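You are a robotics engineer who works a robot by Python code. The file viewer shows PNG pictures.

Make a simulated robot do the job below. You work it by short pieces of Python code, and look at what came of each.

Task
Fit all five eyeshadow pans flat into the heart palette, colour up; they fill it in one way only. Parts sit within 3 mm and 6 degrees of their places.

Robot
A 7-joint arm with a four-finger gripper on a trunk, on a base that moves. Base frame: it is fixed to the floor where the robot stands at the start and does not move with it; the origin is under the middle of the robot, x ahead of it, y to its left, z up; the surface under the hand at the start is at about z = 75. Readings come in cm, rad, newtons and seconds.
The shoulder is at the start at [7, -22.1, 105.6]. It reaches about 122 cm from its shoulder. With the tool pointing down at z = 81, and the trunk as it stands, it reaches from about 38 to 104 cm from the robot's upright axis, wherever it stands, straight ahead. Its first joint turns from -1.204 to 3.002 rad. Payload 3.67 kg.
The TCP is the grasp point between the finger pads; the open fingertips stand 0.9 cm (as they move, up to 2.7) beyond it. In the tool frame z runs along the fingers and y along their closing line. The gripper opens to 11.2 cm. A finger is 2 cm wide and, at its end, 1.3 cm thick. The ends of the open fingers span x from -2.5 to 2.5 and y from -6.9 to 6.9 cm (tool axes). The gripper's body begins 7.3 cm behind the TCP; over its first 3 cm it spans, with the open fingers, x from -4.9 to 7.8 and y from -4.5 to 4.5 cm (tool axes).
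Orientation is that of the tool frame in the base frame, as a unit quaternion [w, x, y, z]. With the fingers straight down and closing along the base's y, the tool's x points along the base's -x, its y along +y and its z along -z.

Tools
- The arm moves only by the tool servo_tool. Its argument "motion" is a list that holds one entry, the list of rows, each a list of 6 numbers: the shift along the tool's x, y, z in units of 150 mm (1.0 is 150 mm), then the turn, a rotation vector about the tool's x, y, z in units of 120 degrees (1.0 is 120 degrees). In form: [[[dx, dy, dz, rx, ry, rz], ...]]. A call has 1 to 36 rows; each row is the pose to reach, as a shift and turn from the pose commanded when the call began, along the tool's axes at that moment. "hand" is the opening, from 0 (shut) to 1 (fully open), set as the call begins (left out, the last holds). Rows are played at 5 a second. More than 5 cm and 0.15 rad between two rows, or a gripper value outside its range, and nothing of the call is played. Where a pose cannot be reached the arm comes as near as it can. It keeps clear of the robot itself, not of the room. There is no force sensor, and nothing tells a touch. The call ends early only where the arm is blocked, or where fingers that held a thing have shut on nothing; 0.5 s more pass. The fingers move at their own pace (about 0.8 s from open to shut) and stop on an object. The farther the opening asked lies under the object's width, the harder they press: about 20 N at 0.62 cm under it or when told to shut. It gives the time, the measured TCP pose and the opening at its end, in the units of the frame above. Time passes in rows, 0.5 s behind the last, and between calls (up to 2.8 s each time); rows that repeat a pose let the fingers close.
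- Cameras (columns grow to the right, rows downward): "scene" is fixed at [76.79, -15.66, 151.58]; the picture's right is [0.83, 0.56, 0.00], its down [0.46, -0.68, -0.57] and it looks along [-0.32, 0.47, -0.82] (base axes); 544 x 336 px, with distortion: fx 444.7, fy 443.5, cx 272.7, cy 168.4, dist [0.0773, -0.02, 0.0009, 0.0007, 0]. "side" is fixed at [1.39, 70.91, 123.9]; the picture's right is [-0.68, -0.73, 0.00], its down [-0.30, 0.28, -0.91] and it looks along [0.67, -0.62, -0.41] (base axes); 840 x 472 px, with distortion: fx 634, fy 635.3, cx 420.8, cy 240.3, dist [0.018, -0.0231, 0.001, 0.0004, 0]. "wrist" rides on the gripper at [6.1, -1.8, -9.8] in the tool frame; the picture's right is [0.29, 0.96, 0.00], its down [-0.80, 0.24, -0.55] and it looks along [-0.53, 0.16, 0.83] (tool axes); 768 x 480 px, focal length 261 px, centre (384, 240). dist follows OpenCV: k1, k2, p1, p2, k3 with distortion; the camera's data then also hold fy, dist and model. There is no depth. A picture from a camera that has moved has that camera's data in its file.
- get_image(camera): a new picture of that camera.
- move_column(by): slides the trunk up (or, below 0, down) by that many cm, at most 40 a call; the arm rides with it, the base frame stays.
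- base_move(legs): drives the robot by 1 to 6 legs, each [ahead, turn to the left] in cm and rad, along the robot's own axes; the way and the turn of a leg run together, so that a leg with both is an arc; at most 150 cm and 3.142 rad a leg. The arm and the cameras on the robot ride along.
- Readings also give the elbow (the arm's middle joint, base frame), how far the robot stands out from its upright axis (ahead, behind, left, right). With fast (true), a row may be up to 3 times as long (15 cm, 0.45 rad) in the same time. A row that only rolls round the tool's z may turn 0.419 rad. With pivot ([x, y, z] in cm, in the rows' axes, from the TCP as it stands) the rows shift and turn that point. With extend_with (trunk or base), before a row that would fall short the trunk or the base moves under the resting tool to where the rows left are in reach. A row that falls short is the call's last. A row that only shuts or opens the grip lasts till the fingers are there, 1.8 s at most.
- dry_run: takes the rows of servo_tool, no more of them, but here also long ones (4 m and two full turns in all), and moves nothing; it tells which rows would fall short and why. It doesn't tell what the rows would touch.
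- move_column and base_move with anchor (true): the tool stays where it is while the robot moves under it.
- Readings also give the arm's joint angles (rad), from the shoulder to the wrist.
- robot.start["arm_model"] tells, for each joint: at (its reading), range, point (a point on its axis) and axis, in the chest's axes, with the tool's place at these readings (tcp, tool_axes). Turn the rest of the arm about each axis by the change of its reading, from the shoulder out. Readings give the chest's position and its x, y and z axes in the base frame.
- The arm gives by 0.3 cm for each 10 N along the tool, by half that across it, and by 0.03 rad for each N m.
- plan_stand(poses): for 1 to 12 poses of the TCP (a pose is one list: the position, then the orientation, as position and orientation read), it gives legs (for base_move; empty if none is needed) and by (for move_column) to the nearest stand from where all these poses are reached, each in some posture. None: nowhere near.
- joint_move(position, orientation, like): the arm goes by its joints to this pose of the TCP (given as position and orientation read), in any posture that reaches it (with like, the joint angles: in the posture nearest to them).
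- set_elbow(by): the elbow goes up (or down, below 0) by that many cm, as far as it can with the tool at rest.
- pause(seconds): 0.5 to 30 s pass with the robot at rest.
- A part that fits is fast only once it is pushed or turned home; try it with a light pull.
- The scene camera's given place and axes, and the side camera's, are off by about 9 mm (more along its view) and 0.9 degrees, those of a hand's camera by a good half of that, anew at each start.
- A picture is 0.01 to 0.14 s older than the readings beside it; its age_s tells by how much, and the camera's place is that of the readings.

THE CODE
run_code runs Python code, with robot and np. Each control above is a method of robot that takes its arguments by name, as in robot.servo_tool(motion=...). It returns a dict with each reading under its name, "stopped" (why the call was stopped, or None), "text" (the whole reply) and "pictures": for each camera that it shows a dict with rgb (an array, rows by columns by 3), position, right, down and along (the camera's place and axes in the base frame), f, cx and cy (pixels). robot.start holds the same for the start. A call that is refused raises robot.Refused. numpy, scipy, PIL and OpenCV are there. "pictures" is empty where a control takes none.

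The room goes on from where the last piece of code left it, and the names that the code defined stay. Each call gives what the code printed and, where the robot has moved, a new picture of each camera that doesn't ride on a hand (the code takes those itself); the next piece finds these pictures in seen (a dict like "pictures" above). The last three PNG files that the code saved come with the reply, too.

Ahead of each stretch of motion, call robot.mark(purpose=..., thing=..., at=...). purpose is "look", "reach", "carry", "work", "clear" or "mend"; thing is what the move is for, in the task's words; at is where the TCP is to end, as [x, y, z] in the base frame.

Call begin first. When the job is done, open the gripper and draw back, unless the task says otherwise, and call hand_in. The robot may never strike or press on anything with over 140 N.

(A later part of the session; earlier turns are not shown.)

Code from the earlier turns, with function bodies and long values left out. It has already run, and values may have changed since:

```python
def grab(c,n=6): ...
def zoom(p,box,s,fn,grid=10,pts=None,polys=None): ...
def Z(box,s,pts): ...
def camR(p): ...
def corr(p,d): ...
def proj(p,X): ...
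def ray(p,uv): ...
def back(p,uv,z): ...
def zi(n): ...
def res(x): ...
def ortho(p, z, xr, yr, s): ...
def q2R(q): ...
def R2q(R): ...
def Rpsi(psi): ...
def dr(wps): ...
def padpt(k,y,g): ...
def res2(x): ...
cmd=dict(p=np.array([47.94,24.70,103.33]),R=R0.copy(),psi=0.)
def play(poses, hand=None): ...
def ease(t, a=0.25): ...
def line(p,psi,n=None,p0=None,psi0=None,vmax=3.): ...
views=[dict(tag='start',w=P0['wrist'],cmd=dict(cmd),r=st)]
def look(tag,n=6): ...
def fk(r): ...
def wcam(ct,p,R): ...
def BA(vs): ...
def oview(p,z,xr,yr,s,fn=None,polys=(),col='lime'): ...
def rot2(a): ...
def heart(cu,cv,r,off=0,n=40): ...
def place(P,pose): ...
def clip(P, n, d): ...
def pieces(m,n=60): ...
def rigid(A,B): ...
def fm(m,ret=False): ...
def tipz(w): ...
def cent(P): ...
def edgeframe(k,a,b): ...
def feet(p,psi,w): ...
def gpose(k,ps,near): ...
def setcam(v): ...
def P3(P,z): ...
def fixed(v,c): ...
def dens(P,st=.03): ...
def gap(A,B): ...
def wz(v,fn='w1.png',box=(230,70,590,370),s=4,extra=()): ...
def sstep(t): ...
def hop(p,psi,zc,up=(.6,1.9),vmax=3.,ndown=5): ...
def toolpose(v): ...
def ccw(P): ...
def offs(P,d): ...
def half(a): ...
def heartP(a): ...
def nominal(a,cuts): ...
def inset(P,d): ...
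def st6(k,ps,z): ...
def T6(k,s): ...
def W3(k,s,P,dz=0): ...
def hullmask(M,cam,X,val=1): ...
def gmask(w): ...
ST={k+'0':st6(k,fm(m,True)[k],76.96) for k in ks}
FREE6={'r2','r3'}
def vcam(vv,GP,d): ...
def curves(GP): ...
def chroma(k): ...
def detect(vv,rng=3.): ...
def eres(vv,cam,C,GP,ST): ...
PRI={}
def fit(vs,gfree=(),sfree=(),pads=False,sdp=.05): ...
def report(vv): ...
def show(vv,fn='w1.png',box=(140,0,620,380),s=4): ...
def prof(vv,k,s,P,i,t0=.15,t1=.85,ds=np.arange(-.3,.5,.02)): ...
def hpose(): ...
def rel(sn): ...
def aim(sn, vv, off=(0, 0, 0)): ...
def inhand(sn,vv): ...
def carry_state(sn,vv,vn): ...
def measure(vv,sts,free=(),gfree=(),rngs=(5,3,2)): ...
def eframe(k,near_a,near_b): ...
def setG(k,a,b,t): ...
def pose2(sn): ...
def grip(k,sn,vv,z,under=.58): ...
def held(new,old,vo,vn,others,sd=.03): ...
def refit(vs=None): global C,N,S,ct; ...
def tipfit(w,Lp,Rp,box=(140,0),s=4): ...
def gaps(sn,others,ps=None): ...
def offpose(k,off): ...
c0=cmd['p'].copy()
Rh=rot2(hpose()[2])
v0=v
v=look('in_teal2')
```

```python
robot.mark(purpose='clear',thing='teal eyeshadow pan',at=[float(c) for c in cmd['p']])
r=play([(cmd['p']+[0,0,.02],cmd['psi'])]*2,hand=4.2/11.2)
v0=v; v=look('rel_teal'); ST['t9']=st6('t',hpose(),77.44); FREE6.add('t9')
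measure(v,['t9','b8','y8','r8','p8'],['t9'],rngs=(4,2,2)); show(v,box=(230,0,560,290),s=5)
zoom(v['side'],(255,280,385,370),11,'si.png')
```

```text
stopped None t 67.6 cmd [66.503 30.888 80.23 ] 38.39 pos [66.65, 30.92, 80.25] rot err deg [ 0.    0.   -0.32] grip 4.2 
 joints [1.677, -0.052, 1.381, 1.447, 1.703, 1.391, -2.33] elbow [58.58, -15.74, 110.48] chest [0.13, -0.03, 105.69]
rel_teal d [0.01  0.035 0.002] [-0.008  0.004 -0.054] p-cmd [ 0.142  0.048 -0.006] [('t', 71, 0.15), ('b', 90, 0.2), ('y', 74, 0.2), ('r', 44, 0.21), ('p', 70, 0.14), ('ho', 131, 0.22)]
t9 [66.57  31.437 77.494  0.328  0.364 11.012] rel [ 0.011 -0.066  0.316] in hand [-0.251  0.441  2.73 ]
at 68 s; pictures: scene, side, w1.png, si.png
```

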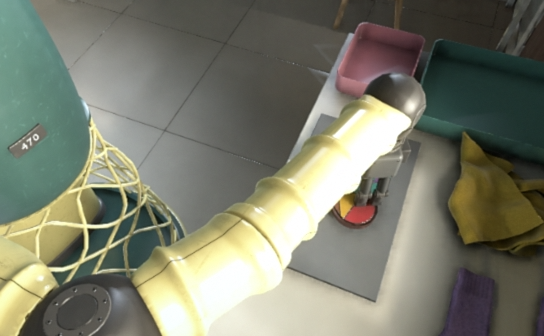

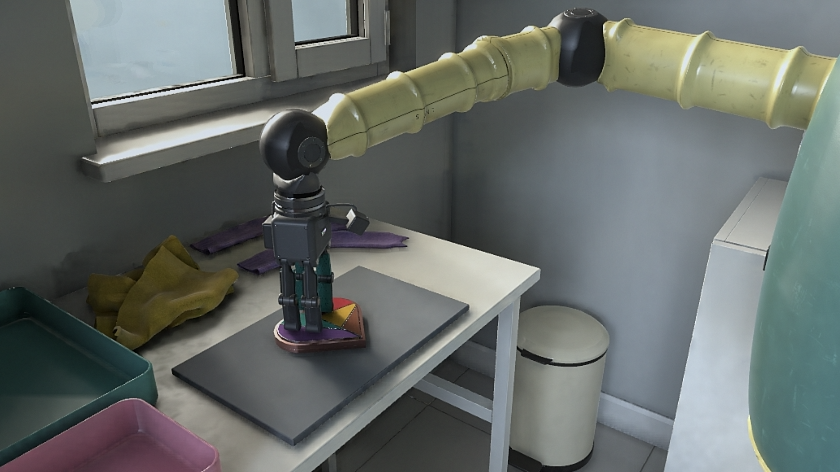

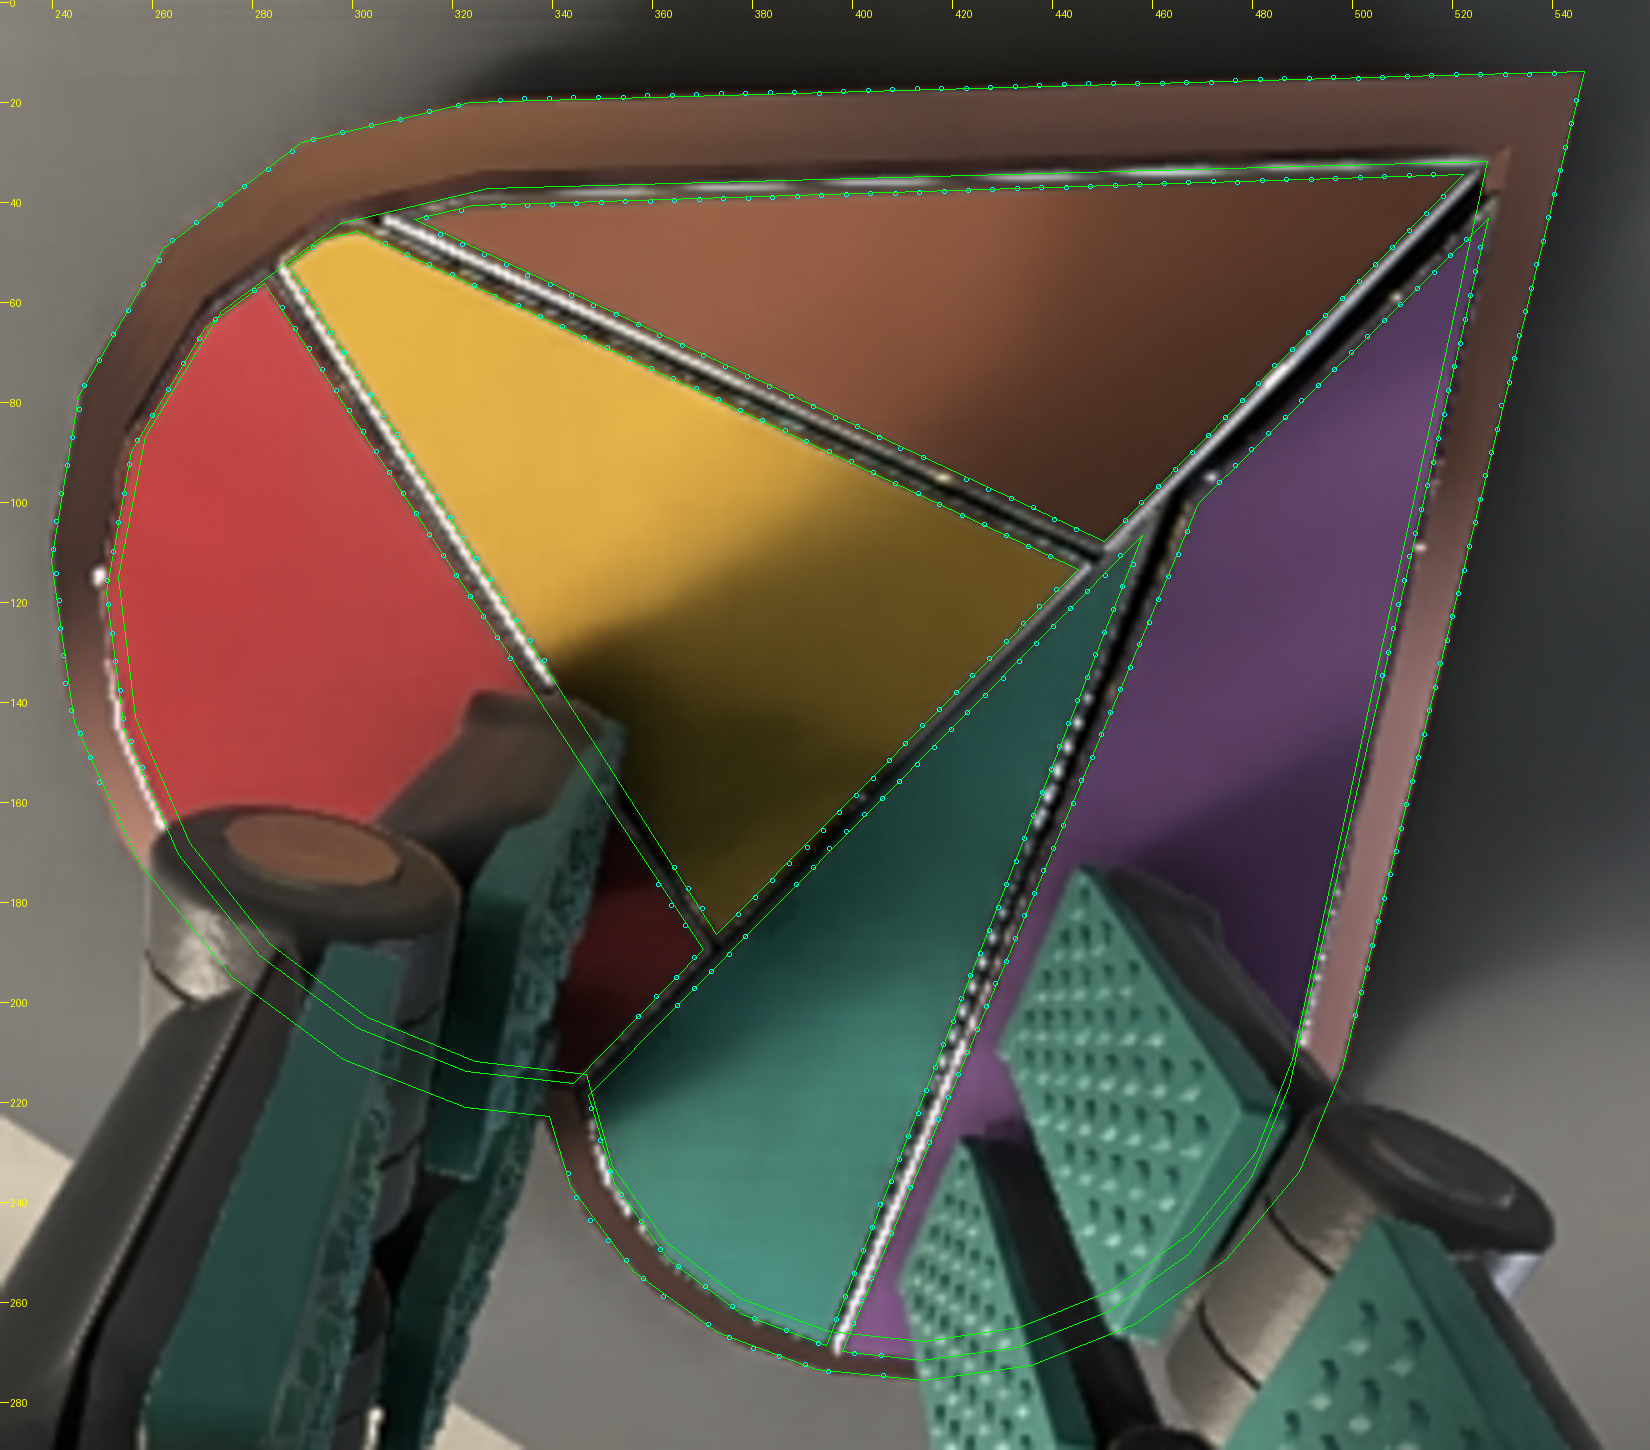

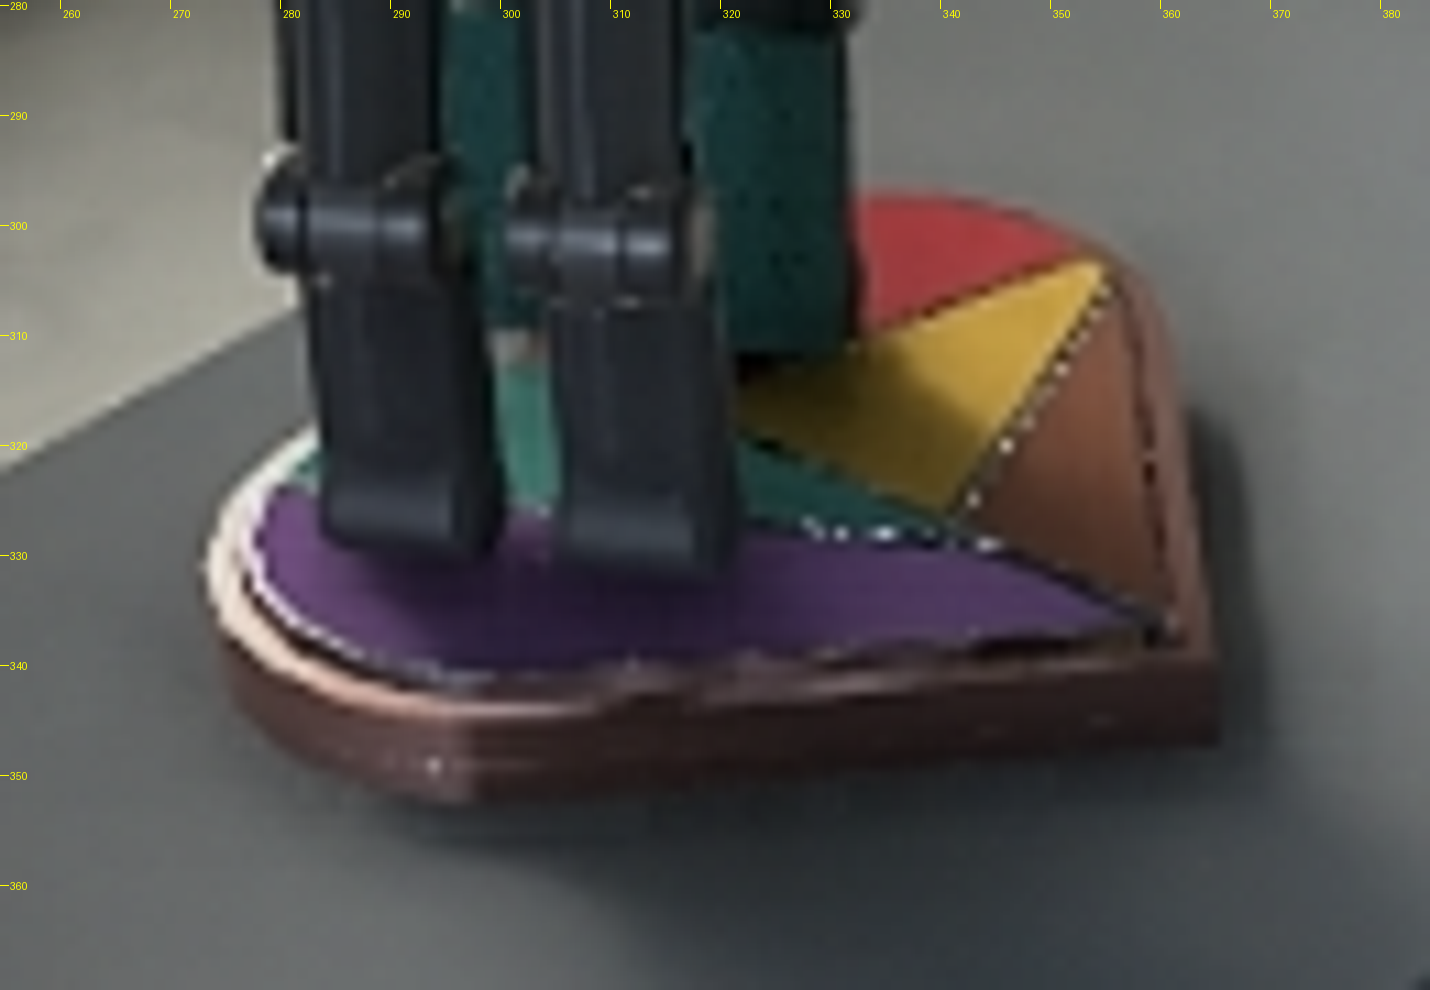

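```python
end=cmd['p']+[-7,-4,17]
robot.mark(purpose='clear',thing='heart palette',at=[float(c) for c in end])
c0=cmd['p'].copy(); ss=ease(np.arange(1,10)/9,.35)
r=play([(c0+np.array([-7*s*s,-4*s*s,17*s]),cmd['psi']) for s in ss],hand=1.0)
v=look('final')
fin=[]
for o_ in ['t9','b8','y8','r8','p8']:
    n_=o_[0]+'F'; ST[n_]=ST[o_].copy(); FREE6.add(n_); fin.append(n_)
measure(v,fin,fin,rngs=(3,2,2))
vr=views[-2]; vr['st']=fin; detect(vr,2); fit([vr,v],(),fin)
for n_ in fin: print(n_,'top z',round(ST[n_][2],2),'tilt',ST[n_][3:5],'rel',rel(n_))
zoom(v['w'],(280,110,500,300),6,'w1.png')
zoom(v['side'],(255,280,385,370),11,'si.png')
```

```text
stopped None t 69.9 cmd [59.503 26.888 97.23 ] 38.39 pos [59.45, 26.81, 97.18] rot err deg [-0.038  0.108 -0.212] grip 11.13 
 joints [1.866, 0.051, 1.529, 1.655, 1.862, 1.522, -2.218] elbow [56.93, -21.17, 120.83] chest [0.14, -0.03, 105.69]
final d [-0.006 -0.071 -0.067] [-0.014  0.004  0.006] p-cmd [ 0.009 -0.129 -0.09 ] [('t', 30, 0.17), ('b', 8, 0.09), ('r', 19, 0.16), ('p', 20, 0.17), ('ho', 23, 0.49), ('hb', 16, 0.18), ('hi', 2, 0.29)]
tF [66.023 30.914 78.409  0.192 -0.073 10.761] rel [-0.624 -0.478  0.065] in hand [-7.698 -0.745 18.727]
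bF [ 49.062  67.466 -42.745  -0.     -0.     11.271] rel [-5.112 42.063  0.574] in hand [-16.988  38.511 139.866]
yF [49.538 47.893 82.985 -0.    -0.    10.801] rel [-11.231  23.037   0.105] in hand [-5.206 22.787 14.147]
rF [68.244 26.863 77.     0.599  0.496 10.909] rel [ 0.104 -0.114  0.212] in hand [-6.946 -5.303 20.137]
pF [63.507 32.49  77.682  0.089  0.153 10.074] rel [-0.11  -0.197 -0.622] in hand [-6.692  2.048 19.454]
tF top z 78.46 tilt [ 0.33  -1.179] rel [-0.621 -0.507 -0.135]
bF top z -72.42 tilt [0. 0.] rel [-5.308 51.476  0.572]
yF top z 82.98 tilt [0. 0.] rel [-11.231  23.037   0.105]
rF top z 77.05 tilt [-0.588 -0.264] rel [ 0.124 -0.14  -0.212]
pF top z 77.72 tilt [0.089 0.153] rel [-0.103 -0.215 -0.624]
at 70 s; pictures: scene, side, w1.png, si.png
```

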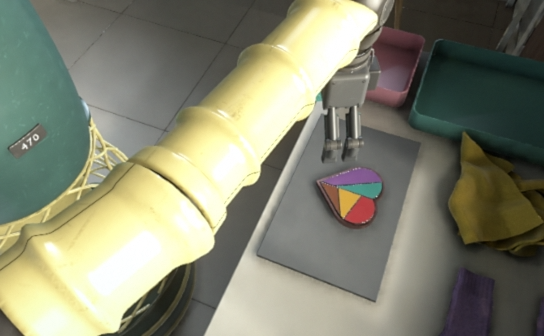

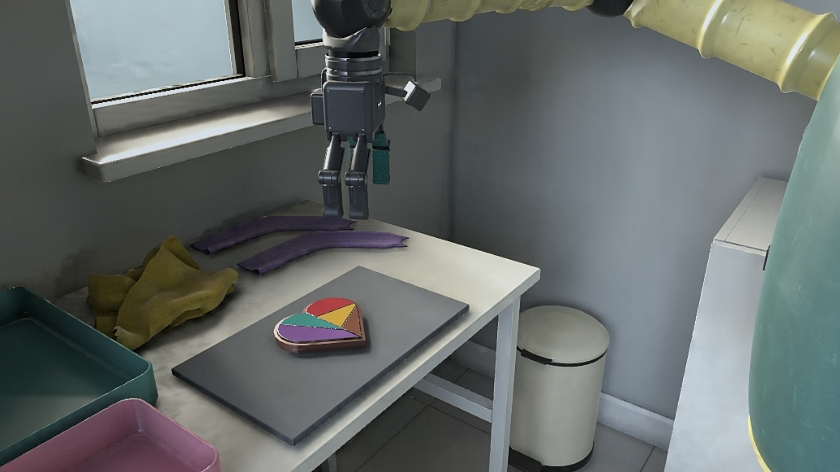

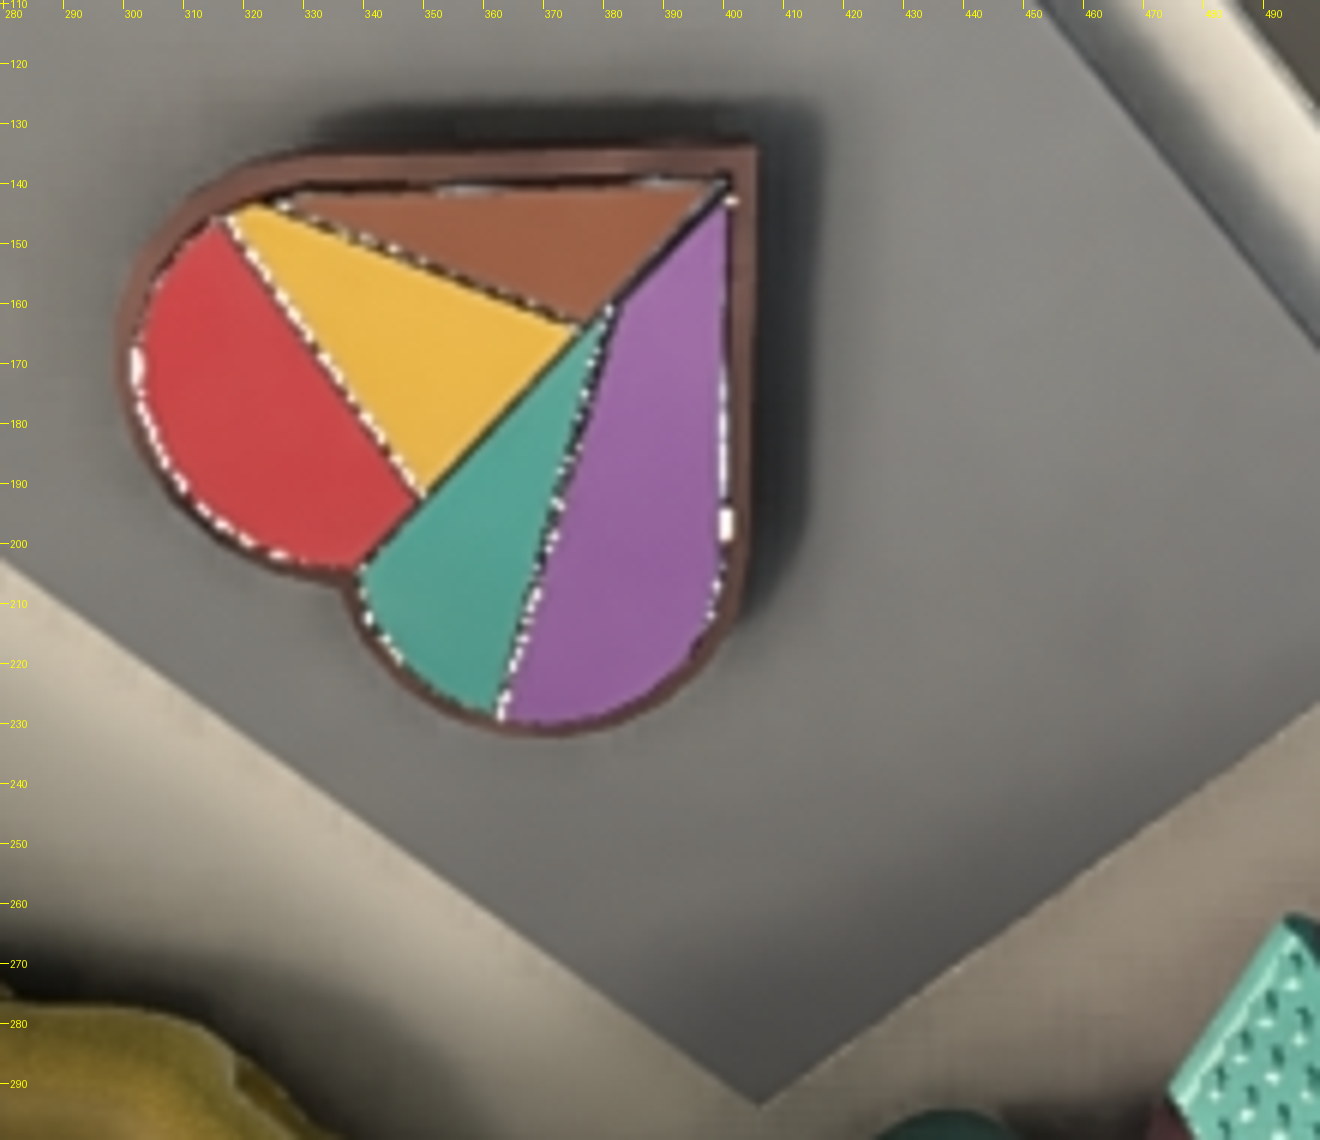

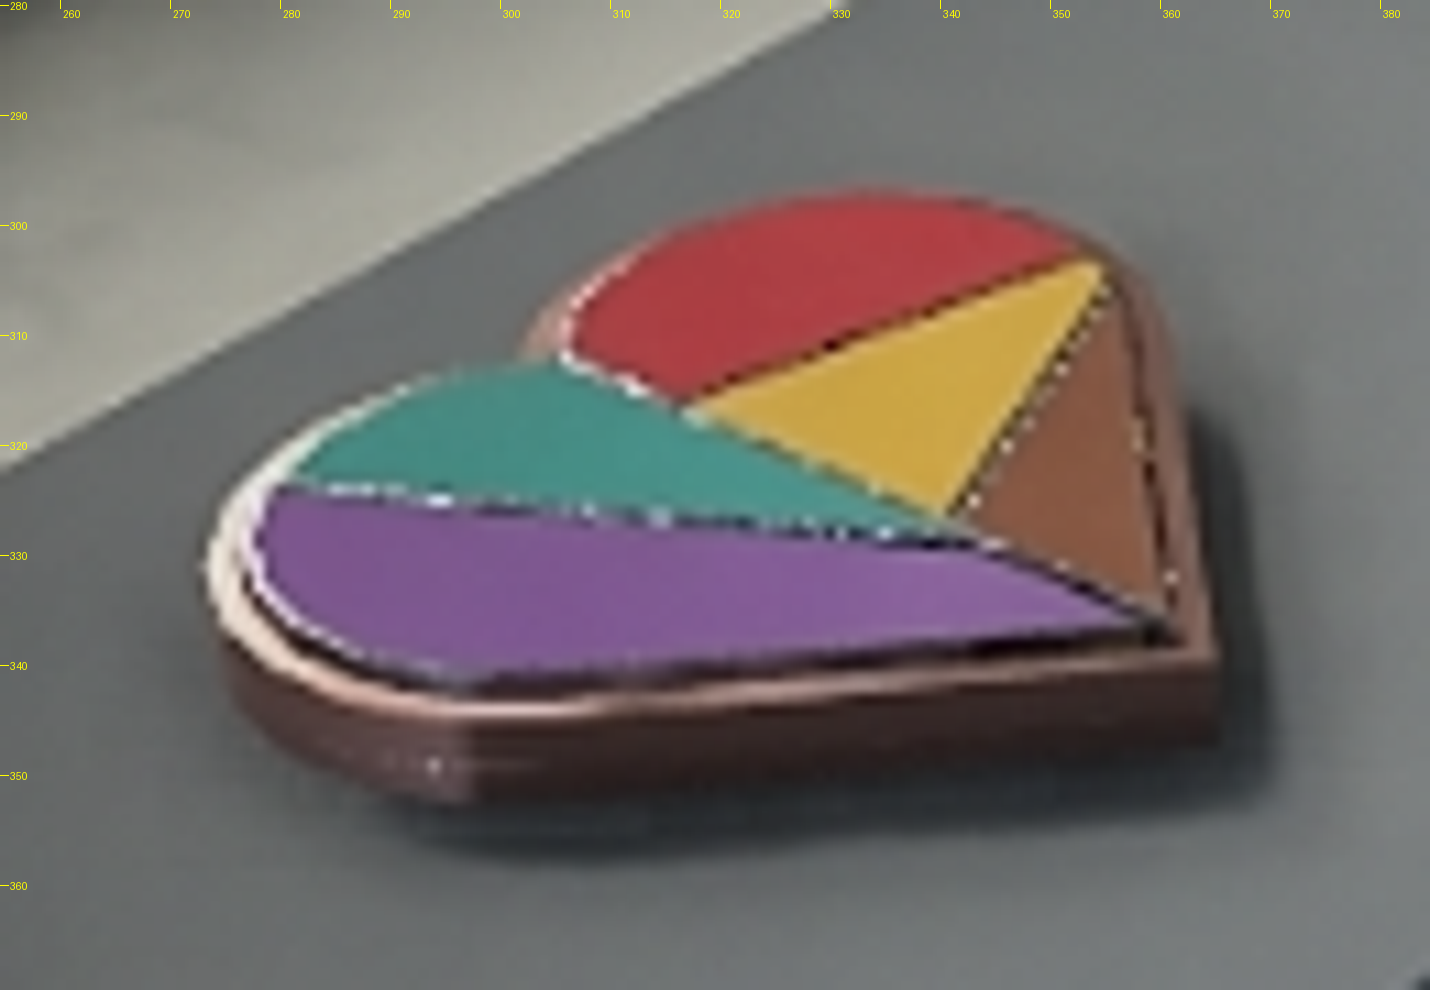

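```python
for o_,n_ in zip(['t9','b8','y8','r8','p8'],fin): ST[n_]=ST[o_].copy(); PRI[n_]=(77.44,.3)
v['d']=np.array([0,-.07,-.06,0,0,0.]); vr['d']=np.array([.01,.035,0,0,0,0.])
for rng in (3,2):
    for q in (vr,v): detect(q,rng)
    fit([vr,v],(),fin)
report(vr); report(v)
for n_ in fin: print(n_,'top z',round(ST[n_][2],2),'tilt',ST[n_][3:5],'rel',rel(n_))
```

```text
rel_teal d [ 0.01   0.035 -0.003] [-0.     0.008 -0.04 ] p-cmd [ 0.142  0.049 -0.011] [('t', 69, 0.15), ('b', 90, 0.13), ('y', 75, 0.14), ('r', 43, 0.1), ('p', 71, 0.14), ('ho', 129, 0.22)]
final d [0.06  0.019 0.058] [-0.005 -0.009  0.01 ] p-cmd [ 0.076 -0.039  0.036] [('t', 28, 0.68), ('b', 28, 0.54), ('y', 29, 0.39), ('r', 23, 0.32), ('p', 36, 0.43), ('ho', 18, 0.35), ('hb', 16, 1.51)]
tF top z 77.47 tilt [ 0.431 -0.367] rel [-0.003 -0.064  0.143]
bF top z 77.4 tilt [0.033 0.972] rel [ 0.048 -0.045  0.289]
yF top z 77.42 tilt [-0.794 -1.144] rel [ 0.054 -0.022 -0.112]
rF top z 77.43 tilt [0.251 0.945] rel [ 0.049 -0.038 -0.064]
pF top z 77.47 tilt [-1.1   -0.688] rel [ 0.079  0.007 -0.511]
at 70 s; pictures: none, as the robot has not moved
```

Request:
hand_in()

```text
Handed in.
```

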